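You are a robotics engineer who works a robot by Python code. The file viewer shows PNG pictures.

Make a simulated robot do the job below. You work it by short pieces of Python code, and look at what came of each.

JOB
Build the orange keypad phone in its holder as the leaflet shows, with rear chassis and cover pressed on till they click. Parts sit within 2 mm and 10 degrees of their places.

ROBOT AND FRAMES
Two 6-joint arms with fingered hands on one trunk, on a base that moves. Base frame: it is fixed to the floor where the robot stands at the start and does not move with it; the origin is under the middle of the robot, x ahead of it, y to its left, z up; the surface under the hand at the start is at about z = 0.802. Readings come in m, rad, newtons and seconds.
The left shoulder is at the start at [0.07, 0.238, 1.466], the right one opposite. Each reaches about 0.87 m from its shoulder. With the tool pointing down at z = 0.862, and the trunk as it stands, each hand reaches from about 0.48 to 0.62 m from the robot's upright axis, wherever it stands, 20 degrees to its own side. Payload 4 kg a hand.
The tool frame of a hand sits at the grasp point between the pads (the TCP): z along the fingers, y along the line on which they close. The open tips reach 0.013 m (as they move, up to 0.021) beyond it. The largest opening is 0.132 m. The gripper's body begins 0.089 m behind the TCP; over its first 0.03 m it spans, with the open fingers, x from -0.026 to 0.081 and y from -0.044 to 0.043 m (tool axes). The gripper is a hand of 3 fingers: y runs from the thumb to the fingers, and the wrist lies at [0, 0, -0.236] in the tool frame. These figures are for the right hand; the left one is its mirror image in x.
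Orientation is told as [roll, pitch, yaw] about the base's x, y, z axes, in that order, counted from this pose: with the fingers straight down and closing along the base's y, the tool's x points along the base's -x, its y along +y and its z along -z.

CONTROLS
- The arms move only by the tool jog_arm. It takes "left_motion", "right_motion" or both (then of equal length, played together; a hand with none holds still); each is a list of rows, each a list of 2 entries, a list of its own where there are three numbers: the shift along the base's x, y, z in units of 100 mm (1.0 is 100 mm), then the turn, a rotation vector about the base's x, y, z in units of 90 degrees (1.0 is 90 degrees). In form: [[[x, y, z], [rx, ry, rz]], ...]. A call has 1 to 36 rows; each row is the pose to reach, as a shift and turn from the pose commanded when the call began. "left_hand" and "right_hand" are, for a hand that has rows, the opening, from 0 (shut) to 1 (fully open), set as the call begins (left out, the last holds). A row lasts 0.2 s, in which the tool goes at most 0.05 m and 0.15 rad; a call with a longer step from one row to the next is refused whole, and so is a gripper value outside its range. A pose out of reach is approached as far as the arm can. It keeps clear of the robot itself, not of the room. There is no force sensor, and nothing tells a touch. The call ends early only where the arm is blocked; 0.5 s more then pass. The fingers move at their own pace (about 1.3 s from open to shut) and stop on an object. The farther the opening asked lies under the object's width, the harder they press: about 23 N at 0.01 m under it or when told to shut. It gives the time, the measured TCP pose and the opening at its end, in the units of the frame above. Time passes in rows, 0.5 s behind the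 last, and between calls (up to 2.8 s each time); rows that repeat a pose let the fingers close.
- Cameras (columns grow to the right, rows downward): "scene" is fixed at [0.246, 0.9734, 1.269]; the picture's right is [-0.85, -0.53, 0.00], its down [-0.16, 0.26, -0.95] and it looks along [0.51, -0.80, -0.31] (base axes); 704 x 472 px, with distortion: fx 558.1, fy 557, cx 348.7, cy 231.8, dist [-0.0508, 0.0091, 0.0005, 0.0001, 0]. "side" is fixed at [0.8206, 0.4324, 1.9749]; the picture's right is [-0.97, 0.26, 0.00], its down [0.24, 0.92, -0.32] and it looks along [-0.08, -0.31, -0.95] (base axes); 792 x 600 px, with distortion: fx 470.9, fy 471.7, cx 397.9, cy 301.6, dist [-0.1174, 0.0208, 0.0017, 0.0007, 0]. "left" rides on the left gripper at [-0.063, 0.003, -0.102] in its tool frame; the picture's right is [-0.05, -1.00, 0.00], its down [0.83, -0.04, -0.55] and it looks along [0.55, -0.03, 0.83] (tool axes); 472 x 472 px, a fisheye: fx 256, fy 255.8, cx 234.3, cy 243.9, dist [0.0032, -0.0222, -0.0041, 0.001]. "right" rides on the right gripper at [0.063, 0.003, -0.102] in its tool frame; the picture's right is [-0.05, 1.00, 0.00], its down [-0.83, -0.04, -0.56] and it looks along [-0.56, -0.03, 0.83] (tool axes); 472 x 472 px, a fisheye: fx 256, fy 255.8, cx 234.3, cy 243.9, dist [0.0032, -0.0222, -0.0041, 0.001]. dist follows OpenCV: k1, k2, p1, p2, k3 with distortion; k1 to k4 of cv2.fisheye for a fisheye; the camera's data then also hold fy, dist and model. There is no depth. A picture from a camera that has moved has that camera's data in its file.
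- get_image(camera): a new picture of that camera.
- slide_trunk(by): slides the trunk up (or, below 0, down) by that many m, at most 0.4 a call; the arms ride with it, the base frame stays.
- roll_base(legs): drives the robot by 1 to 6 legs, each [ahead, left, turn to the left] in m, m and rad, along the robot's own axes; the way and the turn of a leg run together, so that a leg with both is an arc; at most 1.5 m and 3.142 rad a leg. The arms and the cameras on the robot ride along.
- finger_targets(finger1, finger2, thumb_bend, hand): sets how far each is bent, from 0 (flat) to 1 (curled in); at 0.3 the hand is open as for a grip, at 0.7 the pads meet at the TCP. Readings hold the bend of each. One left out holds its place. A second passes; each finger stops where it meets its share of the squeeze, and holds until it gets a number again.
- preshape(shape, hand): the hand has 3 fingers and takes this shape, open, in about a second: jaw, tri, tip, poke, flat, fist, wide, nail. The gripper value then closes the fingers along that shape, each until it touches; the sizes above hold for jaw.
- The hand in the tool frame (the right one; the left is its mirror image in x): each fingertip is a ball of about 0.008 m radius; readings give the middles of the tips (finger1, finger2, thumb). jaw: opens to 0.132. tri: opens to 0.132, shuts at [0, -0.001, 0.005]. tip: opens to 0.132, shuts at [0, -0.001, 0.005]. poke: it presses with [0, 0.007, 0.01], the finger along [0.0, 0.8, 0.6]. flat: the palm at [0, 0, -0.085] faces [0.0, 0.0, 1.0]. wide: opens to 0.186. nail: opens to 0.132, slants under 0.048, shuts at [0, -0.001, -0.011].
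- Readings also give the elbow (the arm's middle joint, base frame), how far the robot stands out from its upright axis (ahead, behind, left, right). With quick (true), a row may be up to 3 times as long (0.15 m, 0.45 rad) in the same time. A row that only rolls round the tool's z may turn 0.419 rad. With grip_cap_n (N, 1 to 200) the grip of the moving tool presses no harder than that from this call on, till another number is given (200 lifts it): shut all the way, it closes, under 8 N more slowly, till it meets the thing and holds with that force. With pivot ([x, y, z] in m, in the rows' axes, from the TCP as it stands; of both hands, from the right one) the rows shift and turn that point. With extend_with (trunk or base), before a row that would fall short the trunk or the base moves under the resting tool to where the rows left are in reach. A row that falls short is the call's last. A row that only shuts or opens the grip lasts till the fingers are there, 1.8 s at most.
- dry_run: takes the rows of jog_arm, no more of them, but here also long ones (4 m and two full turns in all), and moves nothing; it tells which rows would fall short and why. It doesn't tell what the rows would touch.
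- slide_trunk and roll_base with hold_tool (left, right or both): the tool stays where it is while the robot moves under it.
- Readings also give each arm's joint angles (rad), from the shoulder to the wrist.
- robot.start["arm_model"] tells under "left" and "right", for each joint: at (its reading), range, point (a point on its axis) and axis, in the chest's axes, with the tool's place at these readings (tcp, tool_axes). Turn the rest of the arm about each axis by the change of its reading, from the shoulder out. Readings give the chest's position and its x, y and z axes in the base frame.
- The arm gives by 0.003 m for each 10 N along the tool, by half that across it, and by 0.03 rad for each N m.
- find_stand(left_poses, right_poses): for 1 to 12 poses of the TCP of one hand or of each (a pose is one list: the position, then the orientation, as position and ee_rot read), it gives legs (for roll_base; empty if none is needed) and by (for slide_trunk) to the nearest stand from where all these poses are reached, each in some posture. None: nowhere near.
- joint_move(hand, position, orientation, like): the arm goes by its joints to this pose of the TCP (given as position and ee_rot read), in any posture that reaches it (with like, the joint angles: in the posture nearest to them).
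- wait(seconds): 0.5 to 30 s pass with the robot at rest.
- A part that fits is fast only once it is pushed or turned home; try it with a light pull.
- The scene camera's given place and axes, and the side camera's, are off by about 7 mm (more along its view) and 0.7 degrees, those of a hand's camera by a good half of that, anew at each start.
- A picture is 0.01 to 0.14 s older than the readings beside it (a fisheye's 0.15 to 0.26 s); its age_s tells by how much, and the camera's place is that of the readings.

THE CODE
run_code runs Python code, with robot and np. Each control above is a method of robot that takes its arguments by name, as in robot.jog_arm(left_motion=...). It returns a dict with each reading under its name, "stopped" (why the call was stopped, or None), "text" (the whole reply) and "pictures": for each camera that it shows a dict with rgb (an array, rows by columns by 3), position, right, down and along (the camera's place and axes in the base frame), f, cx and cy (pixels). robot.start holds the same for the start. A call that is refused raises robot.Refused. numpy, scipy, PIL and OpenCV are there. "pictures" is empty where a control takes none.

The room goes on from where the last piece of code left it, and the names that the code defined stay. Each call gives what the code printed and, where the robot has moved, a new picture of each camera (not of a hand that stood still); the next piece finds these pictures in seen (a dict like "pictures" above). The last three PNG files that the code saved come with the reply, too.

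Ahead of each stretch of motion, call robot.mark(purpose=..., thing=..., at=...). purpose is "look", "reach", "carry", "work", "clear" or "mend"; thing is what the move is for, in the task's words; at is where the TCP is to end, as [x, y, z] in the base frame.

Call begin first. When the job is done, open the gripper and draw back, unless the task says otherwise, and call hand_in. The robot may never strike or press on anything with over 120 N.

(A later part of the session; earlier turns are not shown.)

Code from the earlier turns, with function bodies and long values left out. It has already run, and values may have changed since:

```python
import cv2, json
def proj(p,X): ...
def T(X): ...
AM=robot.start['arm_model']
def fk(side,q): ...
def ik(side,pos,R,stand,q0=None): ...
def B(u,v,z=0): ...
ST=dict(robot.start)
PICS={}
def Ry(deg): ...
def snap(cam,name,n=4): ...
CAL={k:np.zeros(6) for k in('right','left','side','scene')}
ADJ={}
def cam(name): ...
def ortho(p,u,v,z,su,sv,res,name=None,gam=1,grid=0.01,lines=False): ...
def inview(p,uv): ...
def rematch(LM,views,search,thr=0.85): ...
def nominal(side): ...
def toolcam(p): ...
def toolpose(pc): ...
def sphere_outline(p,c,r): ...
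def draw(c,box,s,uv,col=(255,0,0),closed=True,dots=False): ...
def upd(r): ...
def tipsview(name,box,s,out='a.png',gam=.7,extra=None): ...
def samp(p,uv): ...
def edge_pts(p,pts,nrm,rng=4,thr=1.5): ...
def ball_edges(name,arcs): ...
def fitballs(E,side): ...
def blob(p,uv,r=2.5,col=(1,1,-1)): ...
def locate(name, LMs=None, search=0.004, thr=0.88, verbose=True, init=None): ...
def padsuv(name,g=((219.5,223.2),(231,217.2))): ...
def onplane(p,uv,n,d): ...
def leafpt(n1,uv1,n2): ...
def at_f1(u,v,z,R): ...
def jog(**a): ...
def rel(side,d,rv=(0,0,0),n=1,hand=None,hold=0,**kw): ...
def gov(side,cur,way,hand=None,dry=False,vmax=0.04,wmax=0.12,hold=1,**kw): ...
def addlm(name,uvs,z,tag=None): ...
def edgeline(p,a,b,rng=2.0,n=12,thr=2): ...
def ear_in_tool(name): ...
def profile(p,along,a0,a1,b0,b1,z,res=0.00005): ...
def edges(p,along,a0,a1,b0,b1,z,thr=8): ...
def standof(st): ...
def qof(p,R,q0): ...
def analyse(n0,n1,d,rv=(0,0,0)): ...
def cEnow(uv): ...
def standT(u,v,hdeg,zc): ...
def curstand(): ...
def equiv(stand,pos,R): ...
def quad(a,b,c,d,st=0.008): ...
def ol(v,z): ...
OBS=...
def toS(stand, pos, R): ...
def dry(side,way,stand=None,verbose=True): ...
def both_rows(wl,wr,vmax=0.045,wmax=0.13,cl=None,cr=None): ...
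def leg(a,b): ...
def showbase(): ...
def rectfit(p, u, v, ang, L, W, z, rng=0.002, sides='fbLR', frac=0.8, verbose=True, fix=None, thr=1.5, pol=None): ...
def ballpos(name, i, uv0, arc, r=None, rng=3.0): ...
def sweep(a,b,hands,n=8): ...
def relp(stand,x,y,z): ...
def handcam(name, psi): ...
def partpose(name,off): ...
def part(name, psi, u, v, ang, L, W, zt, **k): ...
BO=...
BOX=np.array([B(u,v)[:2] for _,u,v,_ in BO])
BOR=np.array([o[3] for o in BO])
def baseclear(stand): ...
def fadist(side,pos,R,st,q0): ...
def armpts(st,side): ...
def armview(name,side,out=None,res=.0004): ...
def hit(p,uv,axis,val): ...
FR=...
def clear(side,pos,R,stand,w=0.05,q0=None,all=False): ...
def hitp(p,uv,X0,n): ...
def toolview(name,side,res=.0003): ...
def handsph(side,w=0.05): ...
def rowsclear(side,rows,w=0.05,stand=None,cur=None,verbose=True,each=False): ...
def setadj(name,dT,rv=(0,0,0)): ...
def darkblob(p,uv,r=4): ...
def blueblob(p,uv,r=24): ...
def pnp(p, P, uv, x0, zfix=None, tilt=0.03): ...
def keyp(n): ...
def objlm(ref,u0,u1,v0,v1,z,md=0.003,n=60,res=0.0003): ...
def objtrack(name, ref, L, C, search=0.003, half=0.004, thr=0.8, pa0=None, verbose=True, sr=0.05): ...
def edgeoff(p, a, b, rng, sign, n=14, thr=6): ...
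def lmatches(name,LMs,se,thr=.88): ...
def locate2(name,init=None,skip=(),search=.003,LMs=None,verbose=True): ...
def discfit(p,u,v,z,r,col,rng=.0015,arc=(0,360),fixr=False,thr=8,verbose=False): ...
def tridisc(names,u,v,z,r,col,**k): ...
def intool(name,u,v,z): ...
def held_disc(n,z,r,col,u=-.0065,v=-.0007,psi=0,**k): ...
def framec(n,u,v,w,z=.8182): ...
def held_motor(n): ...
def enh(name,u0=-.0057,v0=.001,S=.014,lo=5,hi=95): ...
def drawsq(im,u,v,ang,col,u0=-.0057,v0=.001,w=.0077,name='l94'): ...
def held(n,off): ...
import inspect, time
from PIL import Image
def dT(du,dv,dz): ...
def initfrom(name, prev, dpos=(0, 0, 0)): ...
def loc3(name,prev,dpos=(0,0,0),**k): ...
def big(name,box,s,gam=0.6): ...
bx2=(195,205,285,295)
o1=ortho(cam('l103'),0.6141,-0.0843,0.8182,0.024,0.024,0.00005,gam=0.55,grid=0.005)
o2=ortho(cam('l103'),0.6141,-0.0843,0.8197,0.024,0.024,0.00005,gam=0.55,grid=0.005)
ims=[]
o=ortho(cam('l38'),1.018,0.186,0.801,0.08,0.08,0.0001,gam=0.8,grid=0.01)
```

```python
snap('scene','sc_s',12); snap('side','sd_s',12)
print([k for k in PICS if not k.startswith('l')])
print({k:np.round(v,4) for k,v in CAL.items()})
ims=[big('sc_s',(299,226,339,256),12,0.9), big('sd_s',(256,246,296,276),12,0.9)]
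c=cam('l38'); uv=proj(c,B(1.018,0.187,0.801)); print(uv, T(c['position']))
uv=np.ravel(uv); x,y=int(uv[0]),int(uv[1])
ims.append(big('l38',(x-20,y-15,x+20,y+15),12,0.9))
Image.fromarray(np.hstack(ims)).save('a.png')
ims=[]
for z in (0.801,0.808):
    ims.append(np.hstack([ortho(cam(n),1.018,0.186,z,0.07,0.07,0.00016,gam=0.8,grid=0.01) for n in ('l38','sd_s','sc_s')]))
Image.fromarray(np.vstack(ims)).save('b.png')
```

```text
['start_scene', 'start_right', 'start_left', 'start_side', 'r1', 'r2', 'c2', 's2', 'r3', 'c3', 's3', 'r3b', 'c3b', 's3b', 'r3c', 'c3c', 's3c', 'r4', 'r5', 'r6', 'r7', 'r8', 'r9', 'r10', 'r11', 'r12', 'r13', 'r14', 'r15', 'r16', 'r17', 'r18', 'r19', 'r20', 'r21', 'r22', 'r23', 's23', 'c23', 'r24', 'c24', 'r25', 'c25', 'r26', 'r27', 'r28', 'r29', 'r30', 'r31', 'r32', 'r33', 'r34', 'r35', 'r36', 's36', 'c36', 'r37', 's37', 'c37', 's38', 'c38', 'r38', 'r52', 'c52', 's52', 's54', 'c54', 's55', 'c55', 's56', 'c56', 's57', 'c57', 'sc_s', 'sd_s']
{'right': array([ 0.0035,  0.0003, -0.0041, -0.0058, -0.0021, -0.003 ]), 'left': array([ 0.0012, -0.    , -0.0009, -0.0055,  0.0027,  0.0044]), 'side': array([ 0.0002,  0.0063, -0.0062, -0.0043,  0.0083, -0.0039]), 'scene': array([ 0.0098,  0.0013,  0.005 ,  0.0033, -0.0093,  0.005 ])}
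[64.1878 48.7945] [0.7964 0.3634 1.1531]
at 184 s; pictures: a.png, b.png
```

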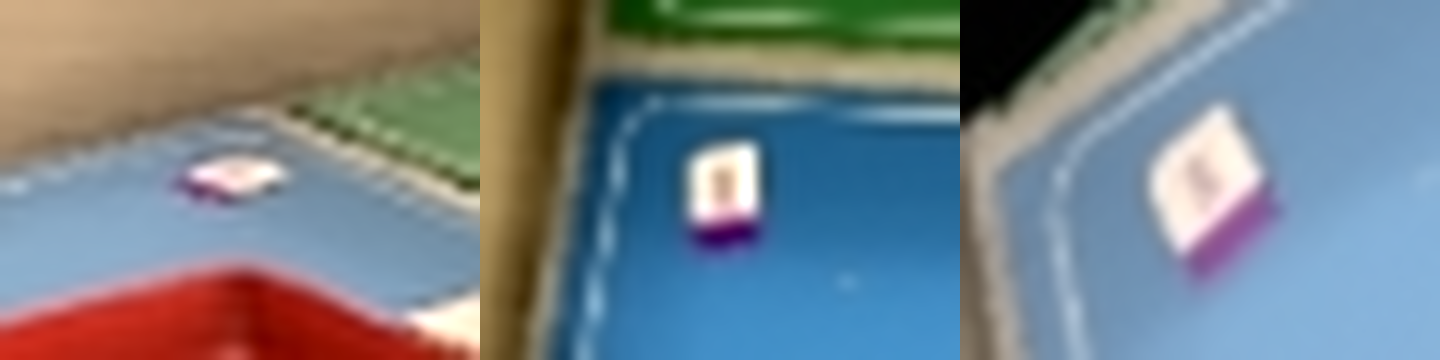

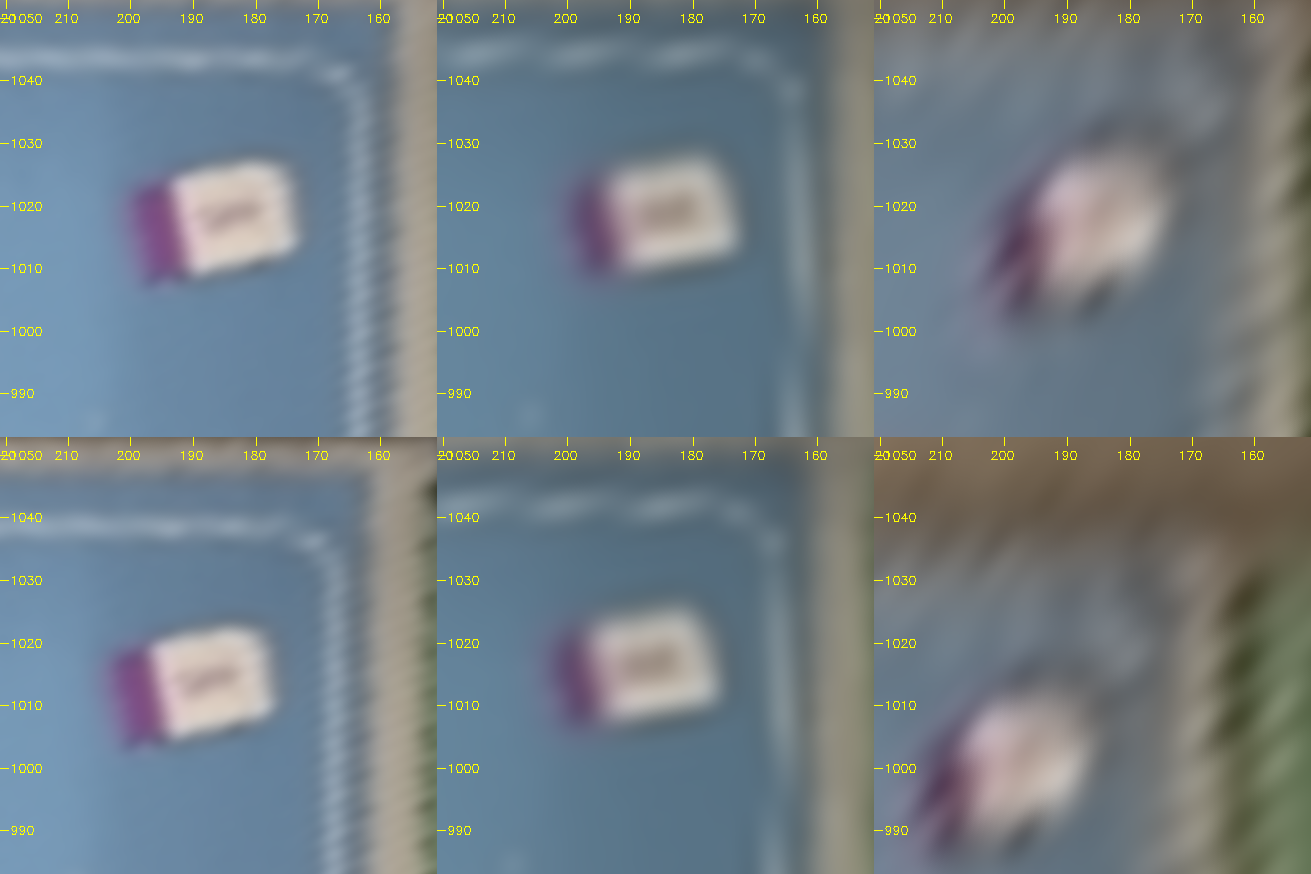

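```python
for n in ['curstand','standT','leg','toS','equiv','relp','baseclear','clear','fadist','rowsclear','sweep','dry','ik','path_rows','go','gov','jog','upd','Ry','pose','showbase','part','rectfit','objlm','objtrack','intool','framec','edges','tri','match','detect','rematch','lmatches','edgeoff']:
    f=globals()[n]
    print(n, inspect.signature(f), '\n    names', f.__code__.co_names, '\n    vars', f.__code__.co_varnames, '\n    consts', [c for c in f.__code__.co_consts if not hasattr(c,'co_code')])
print(curstand())
```

```text
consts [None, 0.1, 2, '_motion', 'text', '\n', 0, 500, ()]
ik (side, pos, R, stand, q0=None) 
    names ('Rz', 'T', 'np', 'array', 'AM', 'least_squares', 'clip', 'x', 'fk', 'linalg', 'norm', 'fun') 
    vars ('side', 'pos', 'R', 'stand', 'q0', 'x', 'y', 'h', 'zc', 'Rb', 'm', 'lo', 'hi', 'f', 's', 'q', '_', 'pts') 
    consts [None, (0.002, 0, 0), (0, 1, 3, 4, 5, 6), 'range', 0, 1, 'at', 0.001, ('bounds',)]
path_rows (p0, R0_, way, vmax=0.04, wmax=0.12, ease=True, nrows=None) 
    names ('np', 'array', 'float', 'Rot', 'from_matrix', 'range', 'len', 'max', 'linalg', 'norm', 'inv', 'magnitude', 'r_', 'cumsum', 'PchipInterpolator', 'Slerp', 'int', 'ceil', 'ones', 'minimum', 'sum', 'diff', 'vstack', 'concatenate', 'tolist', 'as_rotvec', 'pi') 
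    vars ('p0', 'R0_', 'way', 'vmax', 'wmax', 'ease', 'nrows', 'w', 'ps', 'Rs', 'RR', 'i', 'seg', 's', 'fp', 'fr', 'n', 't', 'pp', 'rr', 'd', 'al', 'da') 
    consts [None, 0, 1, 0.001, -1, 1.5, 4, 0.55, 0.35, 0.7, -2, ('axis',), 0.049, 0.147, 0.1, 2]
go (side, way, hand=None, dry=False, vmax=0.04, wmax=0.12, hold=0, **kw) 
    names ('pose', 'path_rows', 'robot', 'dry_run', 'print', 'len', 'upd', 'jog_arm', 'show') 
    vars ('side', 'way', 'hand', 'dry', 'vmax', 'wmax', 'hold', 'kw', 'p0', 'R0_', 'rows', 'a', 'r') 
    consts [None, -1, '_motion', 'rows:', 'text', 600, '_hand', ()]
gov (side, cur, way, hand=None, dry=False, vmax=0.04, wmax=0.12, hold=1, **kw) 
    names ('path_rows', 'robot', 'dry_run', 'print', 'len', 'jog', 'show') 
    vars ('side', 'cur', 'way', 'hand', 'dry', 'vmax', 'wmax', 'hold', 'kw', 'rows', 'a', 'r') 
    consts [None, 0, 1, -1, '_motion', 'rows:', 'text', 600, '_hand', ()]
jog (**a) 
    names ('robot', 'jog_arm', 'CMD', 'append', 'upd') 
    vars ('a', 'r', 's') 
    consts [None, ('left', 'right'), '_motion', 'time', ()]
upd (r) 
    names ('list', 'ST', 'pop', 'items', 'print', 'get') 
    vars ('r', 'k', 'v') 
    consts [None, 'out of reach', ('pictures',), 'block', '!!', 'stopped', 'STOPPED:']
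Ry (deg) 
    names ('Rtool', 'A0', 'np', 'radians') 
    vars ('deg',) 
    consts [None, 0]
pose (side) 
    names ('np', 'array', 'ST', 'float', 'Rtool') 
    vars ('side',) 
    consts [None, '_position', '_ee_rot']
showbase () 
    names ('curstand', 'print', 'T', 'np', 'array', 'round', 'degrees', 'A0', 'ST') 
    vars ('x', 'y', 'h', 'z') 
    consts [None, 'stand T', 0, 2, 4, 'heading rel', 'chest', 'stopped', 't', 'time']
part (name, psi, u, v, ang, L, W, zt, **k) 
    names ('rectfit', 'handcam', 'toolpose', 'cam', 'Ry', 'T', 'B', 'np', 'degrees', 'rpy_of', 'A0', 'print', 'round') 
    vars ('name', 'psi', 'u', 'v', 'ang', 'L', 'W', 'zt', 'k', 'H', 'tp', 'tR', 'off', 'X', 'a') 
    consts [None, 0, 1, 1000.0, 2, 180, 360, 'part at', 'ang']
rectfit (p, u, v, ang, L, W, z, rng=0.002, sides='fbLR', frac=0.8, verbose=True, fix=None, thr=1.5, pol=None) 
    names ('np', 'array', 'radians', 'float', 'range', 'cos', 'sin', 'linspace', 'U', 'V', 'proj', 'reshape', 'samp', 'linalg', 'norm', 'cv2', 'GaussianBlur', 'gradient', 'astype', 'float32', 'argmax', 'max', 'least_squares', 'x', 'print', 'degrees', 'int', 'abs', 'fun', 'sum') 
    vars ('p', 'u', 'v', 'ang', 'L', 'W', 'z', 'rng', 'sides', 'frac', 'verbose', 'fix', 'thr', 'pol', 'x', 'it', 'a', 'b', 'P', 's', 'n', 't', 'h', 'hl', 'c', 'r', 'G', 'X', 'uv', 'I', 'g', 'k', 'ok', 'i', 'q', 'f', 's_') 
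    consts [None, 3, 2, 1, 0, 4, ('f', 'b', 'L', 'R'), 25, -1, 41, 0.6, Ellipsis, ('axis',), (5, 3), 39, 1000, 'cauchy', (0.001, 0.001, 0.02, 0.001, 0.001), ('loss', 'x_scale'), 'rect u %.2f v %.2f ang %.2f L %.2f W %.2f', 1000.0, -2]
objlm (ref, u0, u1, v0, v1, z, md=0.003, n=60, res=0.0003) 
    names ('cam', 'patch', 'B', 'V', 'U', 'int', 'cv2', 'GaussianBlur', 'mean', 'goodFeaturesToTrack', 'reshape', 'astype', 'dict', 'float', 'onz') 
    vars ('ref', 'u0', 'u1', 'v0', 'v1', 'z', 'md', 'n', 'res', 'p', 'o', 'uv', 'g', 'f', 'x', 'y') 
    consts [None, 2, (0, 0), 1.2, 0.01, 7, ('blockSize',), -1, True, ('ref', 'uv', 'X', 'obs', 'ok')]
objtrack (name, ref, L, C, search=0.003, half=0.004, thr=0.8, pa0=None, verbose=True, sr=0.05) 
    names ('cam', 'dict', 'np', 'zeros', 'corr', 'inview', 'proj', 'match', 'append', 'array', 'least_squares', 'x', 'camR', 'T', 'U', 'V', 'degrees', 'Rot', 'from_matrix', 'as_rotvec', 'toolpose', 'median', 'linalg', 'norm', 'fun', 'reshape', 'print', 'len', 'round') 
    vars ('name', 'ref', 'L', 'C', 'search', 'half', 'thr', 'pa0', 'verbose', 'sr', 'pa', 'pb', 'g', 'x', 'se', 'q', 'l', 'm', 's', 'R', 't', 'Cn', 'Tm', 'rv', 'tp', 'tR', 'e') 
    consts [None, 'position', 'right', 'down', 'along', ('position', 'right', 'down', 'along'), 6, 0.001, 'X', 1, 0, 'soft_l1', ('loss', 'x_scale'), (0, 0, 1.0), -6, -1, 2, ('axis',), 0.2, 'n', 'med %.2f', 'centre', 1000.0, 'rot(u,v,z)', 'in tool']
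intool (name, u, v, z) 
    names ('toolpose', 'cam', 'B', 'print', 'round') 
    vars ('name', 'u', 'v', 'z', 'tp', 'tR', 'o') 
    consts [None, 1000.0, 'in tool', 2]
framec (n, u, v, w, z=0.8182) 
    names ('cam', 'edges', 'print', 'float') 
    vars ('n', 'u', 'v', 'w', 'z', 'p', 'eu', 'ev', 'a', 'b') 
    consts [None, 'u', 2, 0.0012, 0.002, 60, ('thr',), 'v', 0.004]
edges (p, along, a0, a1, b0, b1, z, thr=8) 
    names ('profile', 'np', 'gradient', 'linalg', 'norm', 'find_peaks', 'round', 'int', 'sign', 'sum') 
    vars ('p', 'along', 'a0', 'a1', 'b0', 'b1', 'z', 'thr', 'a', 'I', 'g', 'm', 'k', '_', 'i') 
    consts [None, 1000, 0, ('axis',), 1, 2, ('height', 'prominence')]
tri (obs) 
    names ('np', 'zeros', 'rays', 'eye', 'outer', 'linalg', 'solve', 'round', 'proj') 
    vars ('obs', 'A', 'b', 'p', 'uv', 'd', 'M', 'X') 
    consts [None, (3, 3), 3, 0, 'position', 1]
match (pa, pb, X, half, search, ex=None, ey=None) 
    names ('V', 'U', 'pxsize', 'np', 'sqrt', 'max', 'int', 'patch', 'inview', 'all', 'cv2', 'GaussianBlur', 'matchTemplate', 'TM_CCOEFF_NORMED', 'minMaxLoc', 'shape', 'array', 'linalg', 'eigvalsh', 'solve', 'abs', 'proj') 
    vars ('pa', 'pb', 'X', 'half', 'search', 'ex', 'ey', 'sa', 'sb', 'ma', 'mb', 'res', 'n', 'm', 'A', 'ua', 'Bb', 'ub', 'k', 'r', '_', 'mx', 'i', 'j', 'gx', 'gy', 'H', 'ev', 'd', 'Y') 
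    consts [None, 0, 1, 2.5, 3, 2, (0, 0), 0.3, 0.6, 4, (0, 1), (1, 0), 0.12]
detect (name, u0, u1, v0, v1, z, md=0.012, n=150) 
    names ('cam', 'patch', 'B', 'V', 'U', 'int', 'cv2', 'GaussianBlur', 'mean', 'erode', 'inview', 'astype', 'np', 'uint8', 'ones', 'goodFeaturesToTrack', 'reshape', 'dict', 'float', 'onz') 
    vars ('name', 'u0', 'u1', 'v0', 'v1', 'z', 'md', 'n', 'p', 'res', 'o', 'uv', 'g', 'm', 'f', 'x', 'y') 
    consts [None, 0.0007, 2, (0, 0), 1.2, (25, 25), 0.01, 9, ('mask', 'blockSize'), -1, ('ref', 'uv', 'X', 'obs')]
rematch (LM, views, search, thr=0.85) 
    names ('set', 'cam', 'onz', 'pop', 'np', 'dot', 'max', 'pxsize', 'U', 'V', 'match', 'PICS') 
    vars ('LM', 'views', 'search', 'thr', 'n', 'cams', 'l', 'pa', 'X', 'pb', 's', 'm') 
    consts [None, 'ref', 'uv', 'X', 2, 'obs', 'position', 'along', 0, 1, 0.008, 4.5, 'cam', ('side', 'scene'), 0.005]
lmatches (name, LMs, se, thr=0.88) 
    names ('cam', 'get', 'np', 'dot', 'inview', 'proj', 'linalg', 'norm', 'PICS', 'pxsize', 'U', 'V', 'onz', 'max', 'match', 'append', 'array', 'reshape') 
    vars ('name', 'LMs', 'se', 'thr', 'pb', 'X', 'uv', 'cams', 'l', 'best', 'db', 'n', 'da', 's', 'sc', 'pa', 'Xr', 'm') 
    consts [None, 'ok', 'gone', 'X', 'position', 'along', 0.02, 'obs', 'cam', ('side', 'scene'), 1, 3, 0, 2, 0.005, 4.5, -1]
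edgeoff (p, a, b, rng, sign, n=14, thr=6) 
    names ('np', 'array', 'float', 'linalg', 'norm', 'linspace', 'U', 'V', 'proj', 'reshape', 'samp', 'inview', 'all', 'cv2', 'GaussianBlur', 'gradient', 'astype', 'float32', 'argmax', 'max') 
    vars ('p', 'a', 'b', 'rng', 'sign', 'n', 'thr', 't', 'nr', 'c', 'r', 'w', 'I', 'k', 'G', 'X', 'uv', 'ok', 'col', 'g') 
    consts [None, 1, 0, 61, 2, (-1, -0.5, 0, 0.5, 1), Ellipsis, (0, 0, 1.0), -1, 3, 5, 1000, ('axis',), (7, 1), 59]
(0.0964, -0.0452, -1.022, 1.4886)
at 184 s; pictures: none, as the robot has not moved
```

```python
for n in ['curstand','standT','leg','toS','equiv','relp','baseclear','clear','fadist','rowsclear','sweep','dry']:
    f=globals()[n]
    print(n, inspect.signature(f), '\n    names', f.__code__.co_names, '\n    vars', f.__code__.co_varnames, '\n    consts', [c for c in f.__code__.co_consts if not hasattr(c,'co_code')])
print({k:(v.shape, T(v.min(0)).round(2)) for k,v in OBS.items()})
```

```text
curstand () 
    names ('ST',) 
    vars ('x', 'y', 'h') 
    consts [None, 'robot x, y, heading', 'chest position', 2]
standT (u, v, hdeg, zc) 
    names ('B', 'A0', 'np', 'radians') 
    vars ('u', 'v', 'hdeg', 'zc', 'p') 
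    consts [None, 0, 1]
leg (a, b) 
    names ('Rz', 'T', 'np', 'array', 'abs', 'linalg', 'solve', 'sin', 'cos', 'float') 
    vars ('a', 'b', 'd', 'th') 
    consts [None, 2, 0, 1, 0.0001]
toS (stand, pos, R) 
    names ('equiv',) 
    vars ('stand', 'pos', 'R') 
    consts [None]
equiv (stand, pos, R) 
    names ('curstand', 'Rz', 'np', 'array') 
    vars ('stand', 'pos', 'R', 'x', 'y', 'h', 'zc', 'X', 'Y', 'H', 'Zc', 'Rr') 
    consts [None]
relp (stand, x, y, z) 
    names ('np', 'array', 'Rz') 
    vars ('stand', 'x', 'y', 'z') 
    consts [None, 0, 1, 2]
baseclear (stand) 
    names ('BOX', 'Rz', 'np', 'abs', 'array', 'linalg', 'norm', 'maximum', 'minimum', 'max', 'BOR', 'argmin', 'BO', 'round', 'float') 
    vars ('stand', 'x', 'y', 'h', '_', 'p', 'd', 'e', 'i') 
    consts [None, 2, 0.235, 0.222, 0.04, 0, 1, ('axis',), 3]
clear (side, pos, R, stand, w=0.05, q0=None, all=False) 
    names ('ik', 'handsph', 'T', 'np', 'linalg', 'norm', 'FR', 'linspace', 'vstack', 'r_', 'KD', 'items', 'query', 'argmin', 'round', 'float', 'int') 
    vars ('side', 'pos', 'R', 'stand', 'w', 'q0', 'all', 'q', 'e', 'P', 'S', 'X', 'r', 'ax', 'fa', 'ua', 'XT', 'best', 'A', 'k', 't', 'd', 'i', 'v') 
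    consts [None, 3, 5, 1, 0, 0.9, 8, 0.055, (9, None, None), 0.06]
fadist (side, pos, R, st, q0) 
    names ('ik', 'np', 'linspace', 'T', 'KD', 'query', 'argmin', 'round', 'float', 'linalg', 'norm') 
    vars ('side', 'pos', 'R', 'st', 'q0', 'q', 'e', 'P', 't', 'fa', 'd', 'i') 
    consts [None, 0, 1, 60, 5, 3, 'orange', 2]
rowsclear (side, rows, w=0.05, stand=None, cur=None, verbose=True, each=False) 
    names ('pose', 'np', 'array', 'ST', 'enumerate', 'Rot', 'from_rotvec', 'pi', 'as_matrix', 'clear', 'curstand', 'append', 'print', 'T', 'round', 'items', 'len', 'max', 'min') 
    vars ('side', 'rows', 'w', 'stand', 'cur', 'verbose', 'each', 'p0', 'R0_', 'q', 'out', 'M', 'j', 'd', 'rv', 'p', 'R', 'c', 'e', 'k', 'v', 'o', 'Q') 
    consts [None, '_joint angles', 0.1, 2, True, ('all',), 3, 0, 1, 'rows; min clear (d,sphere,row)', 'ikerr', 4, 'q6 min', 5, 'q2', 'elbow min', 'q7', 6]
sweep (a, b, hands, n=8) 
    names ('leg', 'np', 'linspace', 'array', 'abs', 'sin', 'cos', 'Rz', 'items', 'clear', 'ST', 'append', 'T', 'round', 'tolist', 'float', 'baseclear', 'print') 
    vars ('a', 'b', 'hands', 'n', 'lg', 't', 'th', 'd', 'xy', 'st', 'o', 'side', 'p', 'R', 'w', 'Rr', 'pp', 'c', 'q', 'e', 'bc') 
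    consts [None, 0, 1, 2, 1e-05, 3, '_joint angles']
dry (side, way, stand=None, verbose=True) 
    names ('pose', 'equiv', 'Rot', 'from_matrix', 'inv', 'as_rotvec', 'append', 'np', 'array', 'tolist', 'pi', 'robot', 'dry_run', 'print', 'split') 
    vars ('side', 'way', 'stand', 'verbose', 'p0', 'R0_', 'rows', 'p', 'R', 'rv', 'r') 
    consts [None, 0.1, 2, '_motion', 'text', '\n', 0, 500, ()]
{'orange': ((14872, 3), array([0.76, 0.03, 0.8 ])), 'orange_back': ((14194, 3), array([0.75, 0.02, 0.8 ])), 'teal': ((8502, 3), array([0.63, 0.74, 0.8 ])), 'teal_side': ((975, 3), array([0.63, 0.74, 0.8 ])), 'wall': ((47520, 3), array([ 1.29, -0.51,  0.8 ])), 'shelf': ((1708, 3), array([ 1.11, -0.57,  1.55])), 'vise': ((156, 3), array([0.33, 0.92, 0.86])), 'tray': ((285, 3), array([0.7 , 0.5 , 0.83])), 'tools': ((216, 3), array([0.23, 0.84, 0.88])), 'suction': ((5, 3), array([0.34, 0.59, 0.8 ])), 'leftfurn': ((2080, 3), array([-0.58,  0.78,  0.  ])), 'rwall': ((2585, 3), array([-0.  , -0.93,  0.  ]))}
at 184 s; pictures: none, as the robot has not moved
```

```python
print({k:(v.min(0).round(2).tolist(),v.max(0).round(2).tolist()) for k,v in OBS.items()})
qL=np.array(ST['left_joint angles']); print(qL)
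st=standT(0.23,0.18,-70,1.4897)
pS=B(1.018,0.187,0.799)
r=clear('left',pS,Ry(-168),st,w=0.026,q0=qL,all=True)
print(r)
print(baseclear(st))
print(fadist('left',pS,Ry(-168),st,qL))
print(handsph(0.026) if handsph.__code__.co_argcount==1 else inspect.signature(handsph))
print([ (j['range']) for j in AM['left']['joints']] if 'joints' in AM['left'] else AM['left'].keys())
```

```text
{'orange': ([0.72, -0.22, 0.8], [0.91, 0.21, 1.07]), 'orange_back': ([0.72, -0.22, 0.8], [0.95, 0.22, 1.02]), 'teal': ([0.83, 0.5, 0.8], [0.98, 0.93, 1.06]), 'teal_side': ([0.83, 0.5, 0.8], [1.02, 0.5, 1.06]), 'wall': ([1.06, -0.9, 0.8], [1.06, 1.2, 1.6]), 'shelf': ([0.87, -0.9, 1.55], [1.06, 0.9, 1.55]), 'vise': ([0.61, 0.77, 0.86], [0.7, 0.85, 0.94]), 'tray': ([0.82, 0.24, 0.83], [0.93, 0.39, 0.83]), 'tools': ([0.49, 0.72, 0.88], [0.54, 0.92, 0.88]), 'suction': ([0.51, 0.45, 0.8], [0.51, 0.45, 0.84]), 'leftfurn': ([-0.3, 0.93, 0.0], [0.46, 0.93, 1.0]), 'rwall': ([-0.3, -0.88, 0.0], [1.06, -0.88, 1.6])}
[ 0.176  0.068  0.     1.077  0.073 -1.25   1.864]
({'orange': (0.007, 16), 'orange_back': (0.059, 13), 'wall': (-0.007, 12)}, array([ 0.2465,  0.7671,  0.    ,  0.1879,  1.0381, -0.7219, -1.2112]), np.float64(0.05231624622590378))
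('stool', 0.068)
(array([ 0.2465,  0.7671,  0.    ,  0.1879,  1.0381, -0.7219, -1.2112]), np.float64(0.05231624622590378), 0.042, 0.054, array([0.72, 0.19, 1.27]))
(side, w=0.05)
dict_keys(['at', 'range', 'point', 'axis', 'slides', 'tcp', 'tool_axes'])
at 184 s; pictures: none, as the robot has not moved
```

```python
S_=handsph('left',0.026); print(np.round(S_,3))
tp,tR=toolpose(cam('l103'))
def overlay(name,box,s,tp,tR,gam=0.6):
    c=cam(name); im=big(name,box,s,gam).copy()
    cp=np.array(c['position']); 
    for zt in [0,-0.05,-0.1,-0.15,-0.2,-0.236,-0.28]:
        X=tp+tR@np.array([0,0,zt]); 
        side=np.cross(X-cp,tR[:,2]); side/=np.linalg.norm(side)
        for k in range(-6,7):
            uv=np.ravel(proj(c,X+side*0.01*k)); x=(uv[0]-box[0]+0.5)*s; y=(uv[1]-box[1]+0.5)*s
            cv2.circle(im,(int(x),int(y)),3 if k%5==0 else 1,(255,255,0) if k else (255,0,0),-1)
    print(name,'side dir in tool',(tR.T@side).round(2))
    return im
a=overlay('sc_s',(470,110,570,275),6,tp,tR); b=overlay('sd_s',(385,95,485,205),9,tp,tR)
Image.fromarray(np.hstack([a,b])).save('a.png')
```

```text
[[-0.012  0.021 -0.011  0.008]
 [ 0.012  0.021 -0.011  0.008]
 [ 0.    -0.022 -0.012  0.009]
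 [-0.012  0.043 -0.018  0.012]
 [ 0.012  0.043 -0.018  0.012]
 [ 0.    -0.043 -0.018  0.012]
 [-0.012  0.045 -0.045  0.013]
 [ 0.012  0.045 -0.045  0.013]
 [ 0.    -0.045 -0.045  0.013]
 [ 0.     0.    -0.115  0.044]
 [ 0.     0.    -0.16   0.036]
 [ 0.     0.    -0.2    0.038]
 [ 0.     0.    -0.236  0.05 ]
 [-0.068  0.003 -0.117  0.017]
 [-0.06   0.    -0.135  0.01 ]]
sc_s side dir in tool [-0.59  0.81 -0.  ]
sd_s side dir in tool [-0.94  0.33 -0.  ]
at 184 s; pictures: a.png
```

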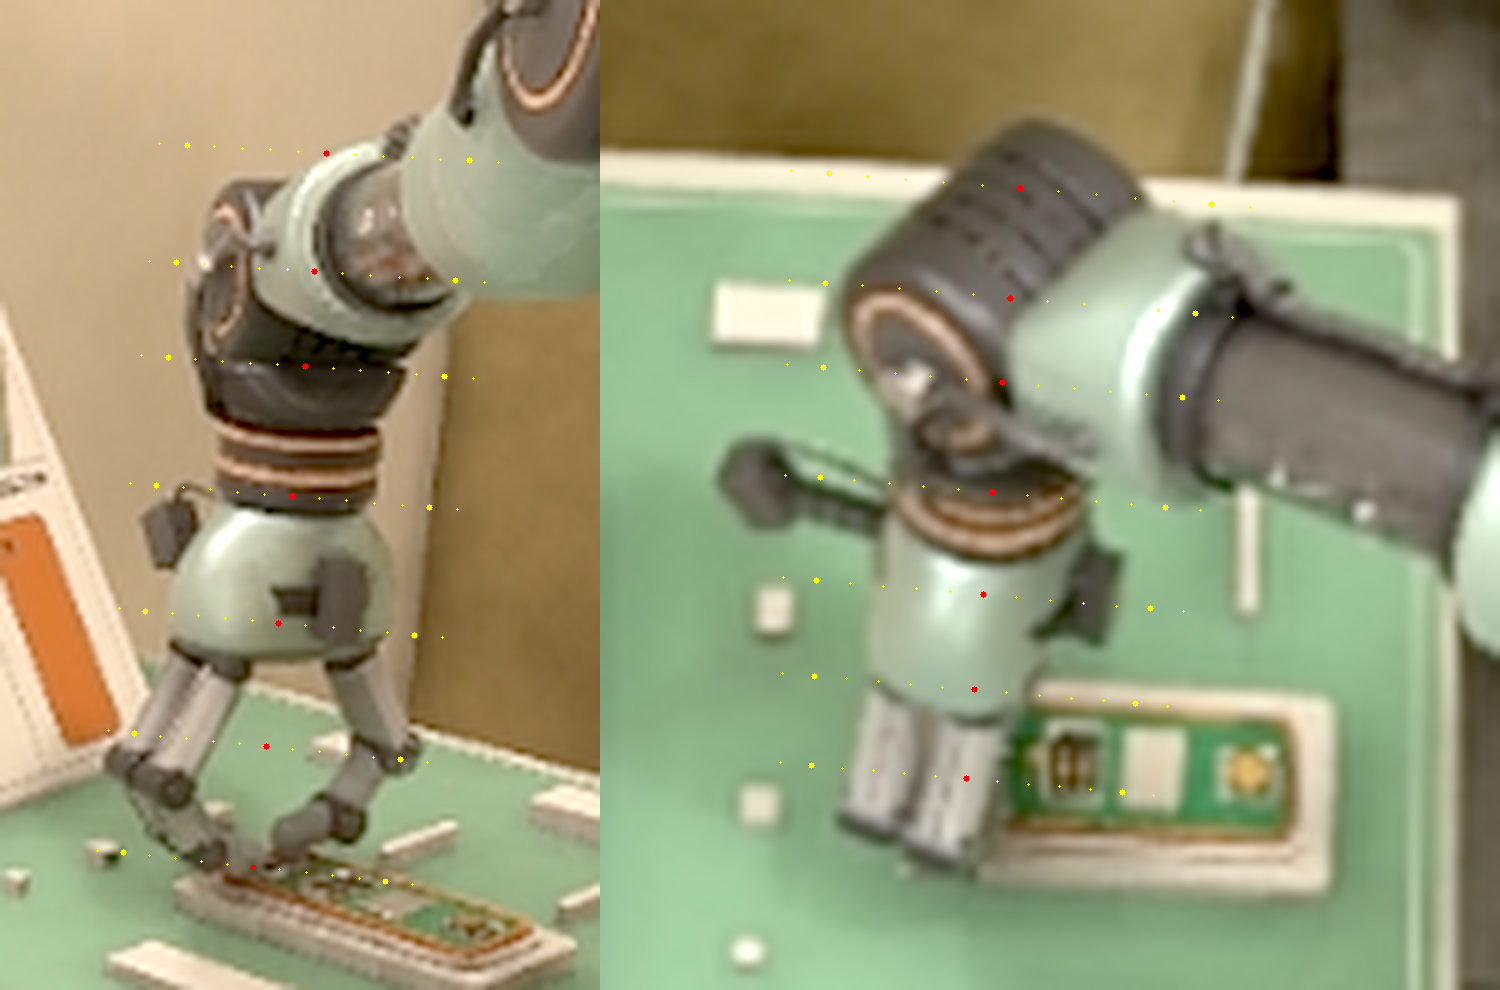

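```python
r=ik('left',pS,Ry(-168),st,qL); print(len(r), r[2] if len(r)>2 else None)
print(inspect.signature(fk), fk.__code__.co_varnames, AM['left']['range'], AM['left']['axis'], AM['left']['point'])
print(FR, BOX.shape if hasattr(BOX,'shape') else BOX, BOR if len(BOR)<30 else len(BOR))
print(BO if len(BO)<20 else len(BO))
```

```text
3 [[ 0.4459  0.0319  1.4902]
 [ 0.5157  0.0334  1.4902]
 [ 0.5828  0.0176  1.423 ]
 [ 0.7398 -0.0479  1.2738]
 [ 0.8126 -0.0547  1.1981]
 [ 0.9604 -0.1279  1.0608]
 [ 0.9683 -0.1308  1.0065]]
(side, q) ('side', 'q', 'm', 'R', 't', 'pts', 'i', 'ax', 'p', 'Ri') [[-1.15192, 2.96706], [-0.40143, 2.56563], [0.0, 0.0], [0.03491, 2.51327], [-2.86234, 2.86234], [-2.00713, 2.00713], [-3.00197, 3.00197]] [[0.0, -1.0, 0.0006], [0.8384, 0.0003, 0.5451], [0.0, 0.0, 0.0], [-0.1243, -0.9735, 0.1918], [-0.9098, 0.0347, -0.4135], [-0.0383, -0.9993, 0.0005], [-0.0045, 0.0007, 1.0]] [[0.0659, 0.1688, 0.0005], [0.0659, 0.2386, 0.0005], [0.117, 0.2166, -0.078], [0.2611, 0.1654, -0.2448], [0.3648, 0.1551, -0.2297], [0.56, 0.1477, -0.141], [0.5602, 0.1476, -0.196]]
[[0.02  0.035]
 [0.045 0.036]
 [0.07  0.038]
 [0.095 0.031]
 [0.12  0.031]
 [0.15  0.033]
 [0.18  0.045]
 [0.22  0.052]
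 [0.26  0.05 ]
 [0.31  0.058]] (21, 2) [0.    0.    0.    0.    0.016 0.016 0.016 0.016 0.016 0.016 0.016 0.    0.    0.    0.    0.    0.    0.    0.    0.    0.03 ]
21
at 184 s; pictures: none, as the robot has not moved
```

```python
import itertools
def wristwall(P,ax):
    # extent of wrist housing toward +u
    w=T(P[5]); fa=T(P[5])-T(P[3]); az=np.arctan2(fa[1],fa[0])
    return 1.061-(w[0]+0.036*abs(np.cos(az))+0.037*abs(np.sin(az))), np.degrees(az), np.degrees(np.arctan2(-fa[2],np.hypot(fa[0],fa[1])))
res=[]
pS=B(1.016,0.187,0.799)
t0=time.time()
for h in (-100,-85,-70,-55,-40,-25):
  for u in np.arange(0.20,0.42,0.03):
    for v in np.arange(-0.10,0.46,0.04):
      s0=standT(u,v,h,1.4); bc=baseclear(s0)
      if bc[1]<0.02: continue
      sh=T(relp(s0,0.07,0.238,0)); dist=np.hypot(sh[0]-1.016,sh[1]-0.187)
      if dist>0.62: continue
      for zc in (1.25,1.31,1.37,1.43,1.489):
        if np.hypot(dist,zc-1.035)>0.63: continue
        s=standT(u,v,h,zc)
        c,q,e=clear('left',pS,Ry(-168),s,w=0.026,q0=np.array([0.3,0.5,0,0.8,0.5,-1.0,-1.0]),all=True)
        if e>0.002: continue
        q,e,P=ik('left',pS,Ry(-168),s,q)
        res.append((h,round(u,2),round(v,2),zc,bc,c,np.round(wristwall(P,None),3).tolist(),q.round(2).tolist()))
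print(len(res),time.time()-t0)
res.sort(key=lambda r:-r[5].get('orange',(1,))[0])
for r in res[:25]: print(r)
```

```text
185 6.341797113418579
(-70, np.float64(0.32), np.float64(0.06), 1.37, ('stool', 0.029), {'orange': (0.059, 17), 'orange_back': (0.057, 13), 'wall': (-0.005, 12)}, [-0.0, -16.804, 52.239], [-0.95, 1.25, 0.0, 1.12, 1.89, -0.62, -0.92])
(-55, np.float64(0.38), np.float64(-0.02), 1.37, ('stool', 0.025), {'orange': (0.058, 19), 'orange_back': (0.057, 13), 'wall': (-0.005, 12)}, [-0.004, -26.563, 48.92], [-0.8, 1.23, 0.0, 1.33, 1.49, -0.72, -0.75])
(-70, np.float64(0.32), np.float64(0.02), 1.37, ('stool', 0.043), {'orange': (0.057, 17), 'orange_back': (0.057, 13), 'wall': (-0.005, 12)}, [0.005, -7.203, 52.721], [-1.01, 1.23, 0.0, 1.06, 2.05, -0.6, -1.1])
(-55, np.float64(0.32), np.float64(-0.02), 1.31, ('leg', 0.065), {'orange': (0.057, 17), 'orange_back': (0.057, 13), 'wall': (-0.005, 12)}, [0.001, -13.437, 51.821], [-1.04, 1.57, 0.0, 1.24, 2.07, -0.62, -0.99])
(-85, np.float64(0.29), np.float64(0.14), 1.37, ('stool', 0.023), {'orange': (0.055, 17), 'orange_back': (0.057, 13), 'wall': (-0.005, 12)}, [0.004, -7.649, 51.048], [-1.06, 1.17, 0.0, 0.93, 2.24, -0.62, -1.11])
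(-70, np.float64(0.32), np.float64(-0.02), 1.37, ('stool', 0.056), {'orange': (0.055, 17), 'orange_back': (0.057, 13), 'wall': (-0.005, 12)}, [0.008, 1.874, 51.098], [-1.02, 1.19, 0.0, 0.97, 2.16, -0.62, -1.27])
(-85, np.float64(0.29), np.float64(0.1), 1.37, ('stool', 0.028), {'orange': (0.052, 19), 'orange_back': (0.057, 13), 'wall': (-0.005, 12)}, [0.009, 0.059, 49.695], [-1.08, 1.12, 0.0, 0.87, 2.34, -0.64, -1.26])
(-70, np.float64(0.35), np.float64(-0.02), 1.43, ('stool', 0.028), {'orange': (0.052, 19), 'orange_back': (0.057, 13), 'wall': (-0.005, 12)}, [0.008, 1.115, 49.793], [-0.75, 0.97, 0.0, 0.83, 1.82, -0.67, -1.24])
(-70, np.float64(0.32), np.float64(-0.06), 1.37, ('leg', 0.02), {'orange': (0.048, 19), 'orange_back': (0.057, 13), 'wall': (-0.005, 12)}, [0.003, 10.387, 47.697], [-0.99, 1.13, 0.0, 0.84, 2.22, -0.68, -1.43])
(-85, np.float64(0.29), np.float64(0.06), 1.37, ('stool', 0.042), {'orange': (0.046, 19), 'orange_back': (0.057, 13), 'wall': (-0.005, 12)}, [0.004, 7.46, 46.825], [-1.06, 1.06, 0.0, 0.76, 2.39, -0.68, -1.4])
(-70, np.float64(0.26), np.float64(0.06), 1.31, ('stool', 0.085), {'orange': (0.046, 19), 'orange_back': (0.057, 13), 'wall': (-0.005, 12)}, [0.006, -5.046, 46.589], [-1.09, 1.45, 0.0, 0.99, 2.34, -0.69, -1.17])
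(-70, np.float64(0.26), np.float64(0.1), 1.31, ('stool', 0.072), {'orange': (0.045, 19), 'orange_back': (0.057, 13), 'wall': (-0.005, 12)}, [0.001, -14.985, 44.637], [-0.94, 1.42, 0.0, 1.03, 2.09, -0.74, -0.98])
(-55, np.float64(0.32), np.float64(0.02), 1.31, ('stool', 0.051), {'orange': (0.043, 19), 'orange_back': (0.057, 13), 'wall': (-0.005, 12)}, [-0.004, -26.88, 40.437], [-0.69, 1.37, 0.0, 1.29, 1.6, -0.86, -0.77])
(-70, np.float64(0.26), np.float64(0.02), 1.31, ('stool', 0.099), {'orange': (0.042, 19), 'orange_back': (0.057, 13), 'wall': (-0.005, 12)}, [0.008, 2.025, 44.981], [-1.12, 1.4, 0.0, 0.91, 2.41, -0.71, -1.31])
(-70, np.float64(0.29), np.float64(0.06), 1.37, ('stool', 0.057), {'orange': (0.042, 19), 'orange_back': (0.057, 13), 'wall': (-0.005, 12)}, [0.002, -12.388, 43.774], [-0.72, 1.16, 0.0, 0.94, 1.78, -0.78, -1.02])
(-70, np.float64(0.32), np.float64(0.06), 1.43, ('stool', 0.029), {'orange': (0.042, 19), 'orange_back': (0.057, 13), 'wall': (-0.005, 12)}, [0.003, -10.379, 44.288], [-0.52, 0.96, 0.0, 0.81, 1.54, -0.8, -1.05])
(-70, np.float64(0.29), np.float64(0.1), 1.37, ('stool', 0.043), {'orange': (0.041, 19), 'orange_back': (0.057, 13), 'wall': (-0.005, 12)}, [-0.002, -19.929, 41.803], [-0.63, 1.15, 0.0, 0.99, 1.63, -0.83, -0.89])
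(-70, np.float64(0.32), np.float64(0.02), 1.43, ('stool', 0.043), {'orange': (0.041, 19), 'orange_back': (0.057, 13), 'wall': (-0.005, 12)}, [0.008, -1.496, 44.553], [-0.55, 0.96, 0.0, 0.72, 1.66, -0.78, -1.2])
(-55, np.float64(0.29), np.float64(0.06), 1.25, ('stool', 0.053), {'orange': (0.041, 19), 'orange_back': (0.057, 13), 'wall': (-0.005, 12)}, [-0.006, -28.928, 38.171], [-0.72, 1.57, 0.0, 1.31, 1.79, -0.89, -0.74])
(-55, np.float64(0.35), np.float64(-0.02), 1.37, ('leg', 0.048), {'orange': (0.041, 19), 'orange_back': (0.057, 13), 'wall': (-0.005, 12)}, [-0.002, -20.718, 41.736], [-0.62, 1.15, 0.0, 1.19, 1.45, -0.85, -0.87])
(-70, np.float64(0.29), np.float64(0.02), 1.37, ('stool', 0.071), {'orange': (0.04, 19), 'orange_back': (0.057, 13), 'wall': (-0.005, 12)}, [0.006, -4.025, 43.944], [-0.77, 1.15, 0.0, 0.86, 1.91, -0.77, -1.17])
(-55, np.float64(0.38), np.float64(-0.02), 1.43, ('stool', 0.025), {'orange': (0.04, 19), 'orange_back': (0.057, 13), 'wall': (-0.005, 12)}, [-0.001, -17.59, 42.15], [-0.47, 0.94, 0.0, 1.07, 1.24, -0.86, -0.93])
(-55, np.float64(0.38), np.float64(-0.02), 1.489, ('stool', 0.025), {'orange': (0.04, 19), 'orange_back': (0.057, 13), 'wall': (-0.005, 12)}, [0.007, -2.607, 43.887], [-0.18, 0.76, 0.0, 0.68, 1.14, -0.84, -1.2])
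(-70, np.float64(0.26), np.float64(0.14), 1.31, ('stool', 0.058), {'orange': (0.039, 19), 'orange_back': (0.057, 13), 'wall': (-0.005, 12)}, [-0.003, -24.172, 39.386], [-0.72, 1.35, 0.0, 1.06, 1.8, -0.86, -0.82])
(-70, np.float64(0.29), np.float64(0.14), 1.37, ('stool', 0.03), {'orange': (0.038, 19), 'orange_back': (0.057, 13), 'wall': (-0.005, 12)}, [-0.004, -26.08, 38.408], [-0.51, 1.11, 0.0, 1.01, 1.48, -0.91, -0.79])
at 184 s; pictures: none, as the robot has not moved
```

```python
res=[]
pH=B(0.586,-0.093,0.816); pH2=B(0.586,-0.093,0.87)
t0=time.time()
for h in (-95,-85,-78,-70,-62,-55):
  for u in np.arange(0.22,0.37,0.02):
    for v in np.arange(-0.04,0.24,0.03):
      s0=standT(u,v,h,1.4); bc=baseclear(s0)
      if bc[1]<0.035: continue
      for zc in (1.34,1.37,1.40,1.43,1.46):
        s=standT(u,v,h,zc)
        c,q,e=clear('left',pS,Ry(-168),s,w=0.026,q0=np.array([-0.5,1.0,0,0.8,1.5,-0.8,-1.0]),all=True)
        if e>0.002 or c['orange'][0]<0.028 or q[3]<0.55: continue
        q,e,P=ik('left',pS,Ry(-168),s,q)
        q2,e2,P2=ik('left',pH,Ry(-180),s,np.array([-0.5,0.2,0,1.8,0,-1.5,-0.5]))
        q3,e3,P3=ik('left',pH2,Ry(-180),s,q2)
        res.append((h,round(float(u),2),round(float(v),2),zc,bc,c['orange'],np.round(wristwall(P,None),3).tolist()[:2],q.round(2).tolist(),round(float(e2),3),q2.round(2).tolist(),round(float(e3),3),round(float(q3[5]),2)))
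print(len(res),time.time()-t0)
res.sort(key=lambda r:(r[8]+r[10],-r[5][0]))
for r in res[:30]: print(*r)
```

```text
Traceback (most recent call last):
  File "code191", line 13, in <module>
    if e>0.002 or c['orange'][0]<0.028 or q[3]<0.55: continue
                  ~^^^^^^^^^^
KeyError: 'orange'
at 184 s; pictures: none, as the robot has not moved
```

```python
res=[]
t0=time.time()
for h in (-95,-85,-78,-70,-62,-55):
  for u in np.arange(0.22,0.37,0.02):
    for v in np.arange(-0.04,0.24,0.03):
      s0=standT(u,v,h,1.4); bc=baseclear(s0)
      if bc[1]<0.035: continue
      for zc in (1.34,1.37,1.40,1.43,1.46):
        s=standT(u,v,h,zc)
        c,q,e=clear('left',pS,Ry(-168),s,w=0.026,q0=np.array([-0.5,1.0,0,0.8,1.5,-0.8,-1.0]),all=True)
        co=c.get('orange',(0.2,0))
        if e>0.002 or co[0]<0.028 or q[3]<0.55: continue
        q,e,P=ik('left',pS,Ry(-168),s,q)
        q2,e2,P2=ik('left',pH,Ry(-180),s,np.array([-0.5,0.2,0,1.8,0,-1.5,-0.5]))
        q3,e3,P3=ik('left',pH2,Ry(-180),s,q2)
        res.append((h,round(float(u),2),round(float(v),2),zc,bc,co,np.round(wristwall(P,None),3).tolist()[:2],q.round(2).tolist(),round(float(e2),3),q2.round(2).tolist(),round(float(e3),3),round(float(q3[5]),2)))
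print(len(res),time.time()-t0)
res.sort(key=lambda r:(r[8]+r[10],-r[5][0]))
for r in res[:30]: print(*r)
```

```text
153 27.410957098007202
-70 0.3 0.08 1.34 ('stool', 0.041) (0.2, 0) [0.001, -14.478] [-1.09, 1.42, 0.0, 1.15, 2.15, -0.58, -0.97] 0.0 [-0.5, -0.18, 0.0, 2.18, -0.16, -1.68, -0.45] 0.0 -1.84
-70 0.3 0.05 1.34 ('stool', 0.051) (0.059, 17) [0.004, -6.99] [-1.15, 1.41, 0.0, 1.11, 2.28, -0.56, -1.12] 0.0 [-0.59, -0.12, 0.0, 2.24, -0.1, -1.64, -0.43] 0.0 -1.81
-70 0.3 0.02 1.34 ('stool', 0.061) (0.058, 17) [0.006, -1.23] [-1.15, 1.36, 0.0, 1.04, 2.34, -0.59, -1.23] 0.0 [-0.69, -0.06, 0.0, 2.28, -0.05, -1.6, -0.39] 0.0 -1.77
-78 0.28 0.11 1.34 ('stool', 0.051) (0.057, 17) [0.004, -6.936] [-1.15, 1.34, 0.0, 1.02, 2.36, -0.6, -1.13] 0.0 [-0.49, 0.11, 0.0, 2.18, 0.1, -1.69, -0.14] 0.0 -1.86
-78 0.28 0.14 1.34 ('stool', 0.044) (0.057, 17) [0.001, -13.278] [-1.11, 1.37, 0.0, 1.06, 2.26, -0.6, -1.01] 0.0 [-0.39, 0.07, 0.0, 2.11, 0.06, -1.73, -0.17] 0.0 -1.91
-70 0.32 0.02 1.37 ('stool', 0.043) (0.057, 17) [0.005, -7.203] [-1.01, 1.23, 0.0, 1.06, 2.05, -0.6, -1.1] 0.0 [-0.7, -0.17, 0.0, 2.19, -0.13, -1.48, -0.45] 0.0 -1.63
-78 0.3 0.08 1.37 ('stool', 0.037) (0.056, 17) [0.005, -6.477] [-1.04, 1.19, 0.0, 0.98, 2.16, -0.61, -1.12] 0.0 [-0.6, 0.03, 0.0, 2.15, 0.03, -1.55, -0.19] 0.0 -1.72
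-62 0.32 -0.04 1.34 ('leg', 0.046) (0.056, 17) [0.008, -1.901] [-1.09, 1.39, 0.0, 1.1, 2.19, -0.6, -1.2] 0.0 [-0.81, -0.23, 0.0, 2.33, -0.16, -1.5, -0.64] 0.0 -1.64
-78 0.32 -0.01 1.37 ('stool', 0.036) (0.055, 17) [0.002, 11.116] [-1.15, 1.1, 0.0, 0.89, 2.43, -0.6, -1.46] 0.0 [-0.91, 0.03, 0.0, 2.26, 0.02, -1.36, -0.19] 0.0 -1.49
-70 0.32 -0.01 1.37 ('stool', 0.053) (0.055, 17) [0.009, -0.329] [-1.02, 1.2, 0.0, 0.99, 2.13, -0.61, -1.23] 0.0 [-0.8, -0.11, 0.0, 2.23, -0.08, -1.43, -0.42] 0.0 -1.58
-78 0.28 0.08 1.34 ('stool', 0.057) (0.054, 19) [0.005, -1.638] [-1.15, 1.3, 0.0, 0.96, 2.4, -0.63, -1.23] 0.0 [-0.59, 0.17, 0.0, 2.23, 0.14, -1.64, -0.11] 0.0 -1.8
-78 0.3 0.05 1.37 ('stool', 0.044) (0.054, 19) [0.009, -0.225] [-1.05, 1.16, 0.0, 0.92, 2.24, -0.63, -1.24] 0.0 [-0.69, 0.07, 0.0, 2.19, 0.06, -1.5, -0.17] 0.0 -1.66
-70 0.3 -0.01 1.34 ('stool', 0.072) (0.054, 19) [0.004, 4.352] [-1.15, 1.31, 0.0, 0.98, 2.39, -0.62, -1.34] 0.0 [-0.79, 0.02, 0.0, 2.32, 0.01, -1.54, -0.34] 0.0 -1.7
-70 0.32 -0.04 1.37 ('leg', 0.039) (0.052, 19) [0.005, 6.171] [-1.01, 1.16, 0.0, 0.91, 2.2, -0.65, -1.35] 0.0 [-0.89, -0.05, 0.0, 2.26, -0.03, -1.37, -0.38] 0.0 -1.51
-78 0.28 0.05 1.34 ('stool', 0.063) (0.05, 19) [0.005, 3.536] [-1.15, 1.25, 0.0, 0.9, 2.45, -0.65, -1.33] 0.0 [-0.7, 0.23, 0.0, 2.28, 0.17, -1.57, -0.06] 0.0 -1.72
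-78 0.3 0.02 1.37 ('stool', 0.05) (0.05, 19) [0.005, 5.758] [-1.04, 1.12, 0.0, 0.84, 2.29, -0.66, -1.35] 0.0 [-0.8, 0.12, 0.0, 2.23, 0.08, -1.43, -0.14] 0.0 -1.58
-70 0.32 0.02 1.4 ('stool', 0.043) (0.049, 19) [0.005, -6.814] [-0.76, 1.08, 0.0, 0.91, 1.8, -0.71, -1.11] 0.0 [-0.68, -0.14, 0.0, 2.09, -0.11, -1.4, -0.42] 0.0 -1.55
-70 0.3 0.05 1.37 ('stool', 0.051) (0.048, 19) [0.002, -12.0] [-0.82, 1.19, 0.0, 0.99, 1.86, -0.72, -1.02] 0.0 [-0.58, -0.1, 0.0, 2.14, -0.09, -1.55, -0.41] 0.0 -1.72
-70 0.3 0.08 1.37 ('stool', 0.041) (0.048, 19) [-0.001, -18.247] [-0.76, 1.18, 0.0, 1.03, 1.74, -0.75, -0.91] 0.0 [-0.49, -0.15, 0.0, 2.08, -0.13, -1.59, -0.42] 0.0 -1.75
-85 0.26 0.17 1.34 ('stool', 0.036) (0.047, 19) [0.004, -8.773] [-1.06, 1.26, 0.0, 0.89, 2.32, -0.69, -1.11] 0.0 [-0.41, 0.34, 0.0, 2.1, 0.32, -1.66, 0.08] 0.0 -1.8
-85 0.28 0.11 1.37 ('stool', 0.036) (0.047, 19) [0.008, -1.104] [-1.0, 1.11, 0.0, 0.81, 2.26, -0.69, -1.23] 0.0 [-0.61, 0.28, 0.0, 2.13, 0.23, -1.51, 0.06] 0.0 -1.65
-78 0.3 0.08 1.4 ('stool', 0.037) (0.047, 19) [0.005, -6.014] [-0.79, 1.05, 0.0, 0.82, 1.92, -0.71, -1.13] 0.0 [-0.58, 0.03, 0.0, 2.04, 0.02, -1.46, -0.2] 0.0 -1.63
-78 0.32 -0.01 1.4 ('stool', 0.036) (0.047, 19) [0.002, 11.105] [-0.91, 0.99, 0.0, 0.72, 2.19, -0.69, -1.44] 0.0 [-0.87, 0.03, 0.0, 2.15, 0.02, -1.28, -0.19] 0.0 -1.42
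-70 0.28 0.05 1.34 ('stool', 0.07) (0.047, 19) [0.004, -8.902] [-0.93, 1.3, 0.0, 0.99, 2.06, -0.71, -1.08] 0.0 [-0.57, 0.0, 0.0, 2.23, 0.0, -1.66, -0.35] 0.0 -1.84
-70 0.3 0.02 1.37 ('stool', 0.061) (0.047, 19) [0.006, -5.464] [-0.86, 1.18, 0.0, 0.93, 1.96, -0.71, -1.14] 0.0 [-0.68, -0.05, 0.0, 2.18, -0.04, -1.51, -0.38] 0.0 -1.67
-78 0.28 0.02 1.34 ('stool', 0.069) (0.046, 19) [0.004, 8.503] [-1.15, 1.21, 0.0, 0.84, 2.49, -0.68, -1.43] 0.0 [-0.81, 0.3, 0.0, 2.32, 0.2, -1.49, -0.01] 0.0 -1.61
-78 0.28 0.11 1.37 ('stool', 0.051) (0.046, 19) [0.003, -10.634] [-0.84, 1.16, 0.0, 0.89, 1.98, -0.73, -1.05] 0.0 [-0.49, 0.1, 0.0, 2.08, 0.09, -1.6, -0.16] 0.0 -1.77
-78 0.28 0.14 1.37 ('stool', 0.044) (0.046, 19) [-0.0, -16.473] [-0.79, 1.17, 0.0, 0.93, 1.87, -0.75, -0.95] 0.0 [-0.39, 0.06, 0.0, 2.02, 0.05, -1.63, -0.18] 0.0 -1.8
-70 0.28 0.08 1.34 ('stool', 0.06) (0.046, 19) [0.0, -15.393] [-0.86, 1.3, 0.0, 1.03, 1.93, -0.74, -0.97] 0.0 [-0.47, -0.06, 0.0, 2.17, -0.05, -1.7, -0.38] 0.0 -1.88
-70 0.32 -0.01 1.4 ('stool', 0.053) (0.046, 19) [0.009, 0.241] [-0.78, 1.06, 0.0, 0.84, 1.89, -0.72, -1.23] 0.0 [-0.77, -0.09, 0.0, 2.12, -0.07, -1.35, -0.4] 0.0 -1.49
at 184 s; pictures: none, as the robot has not moved
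```

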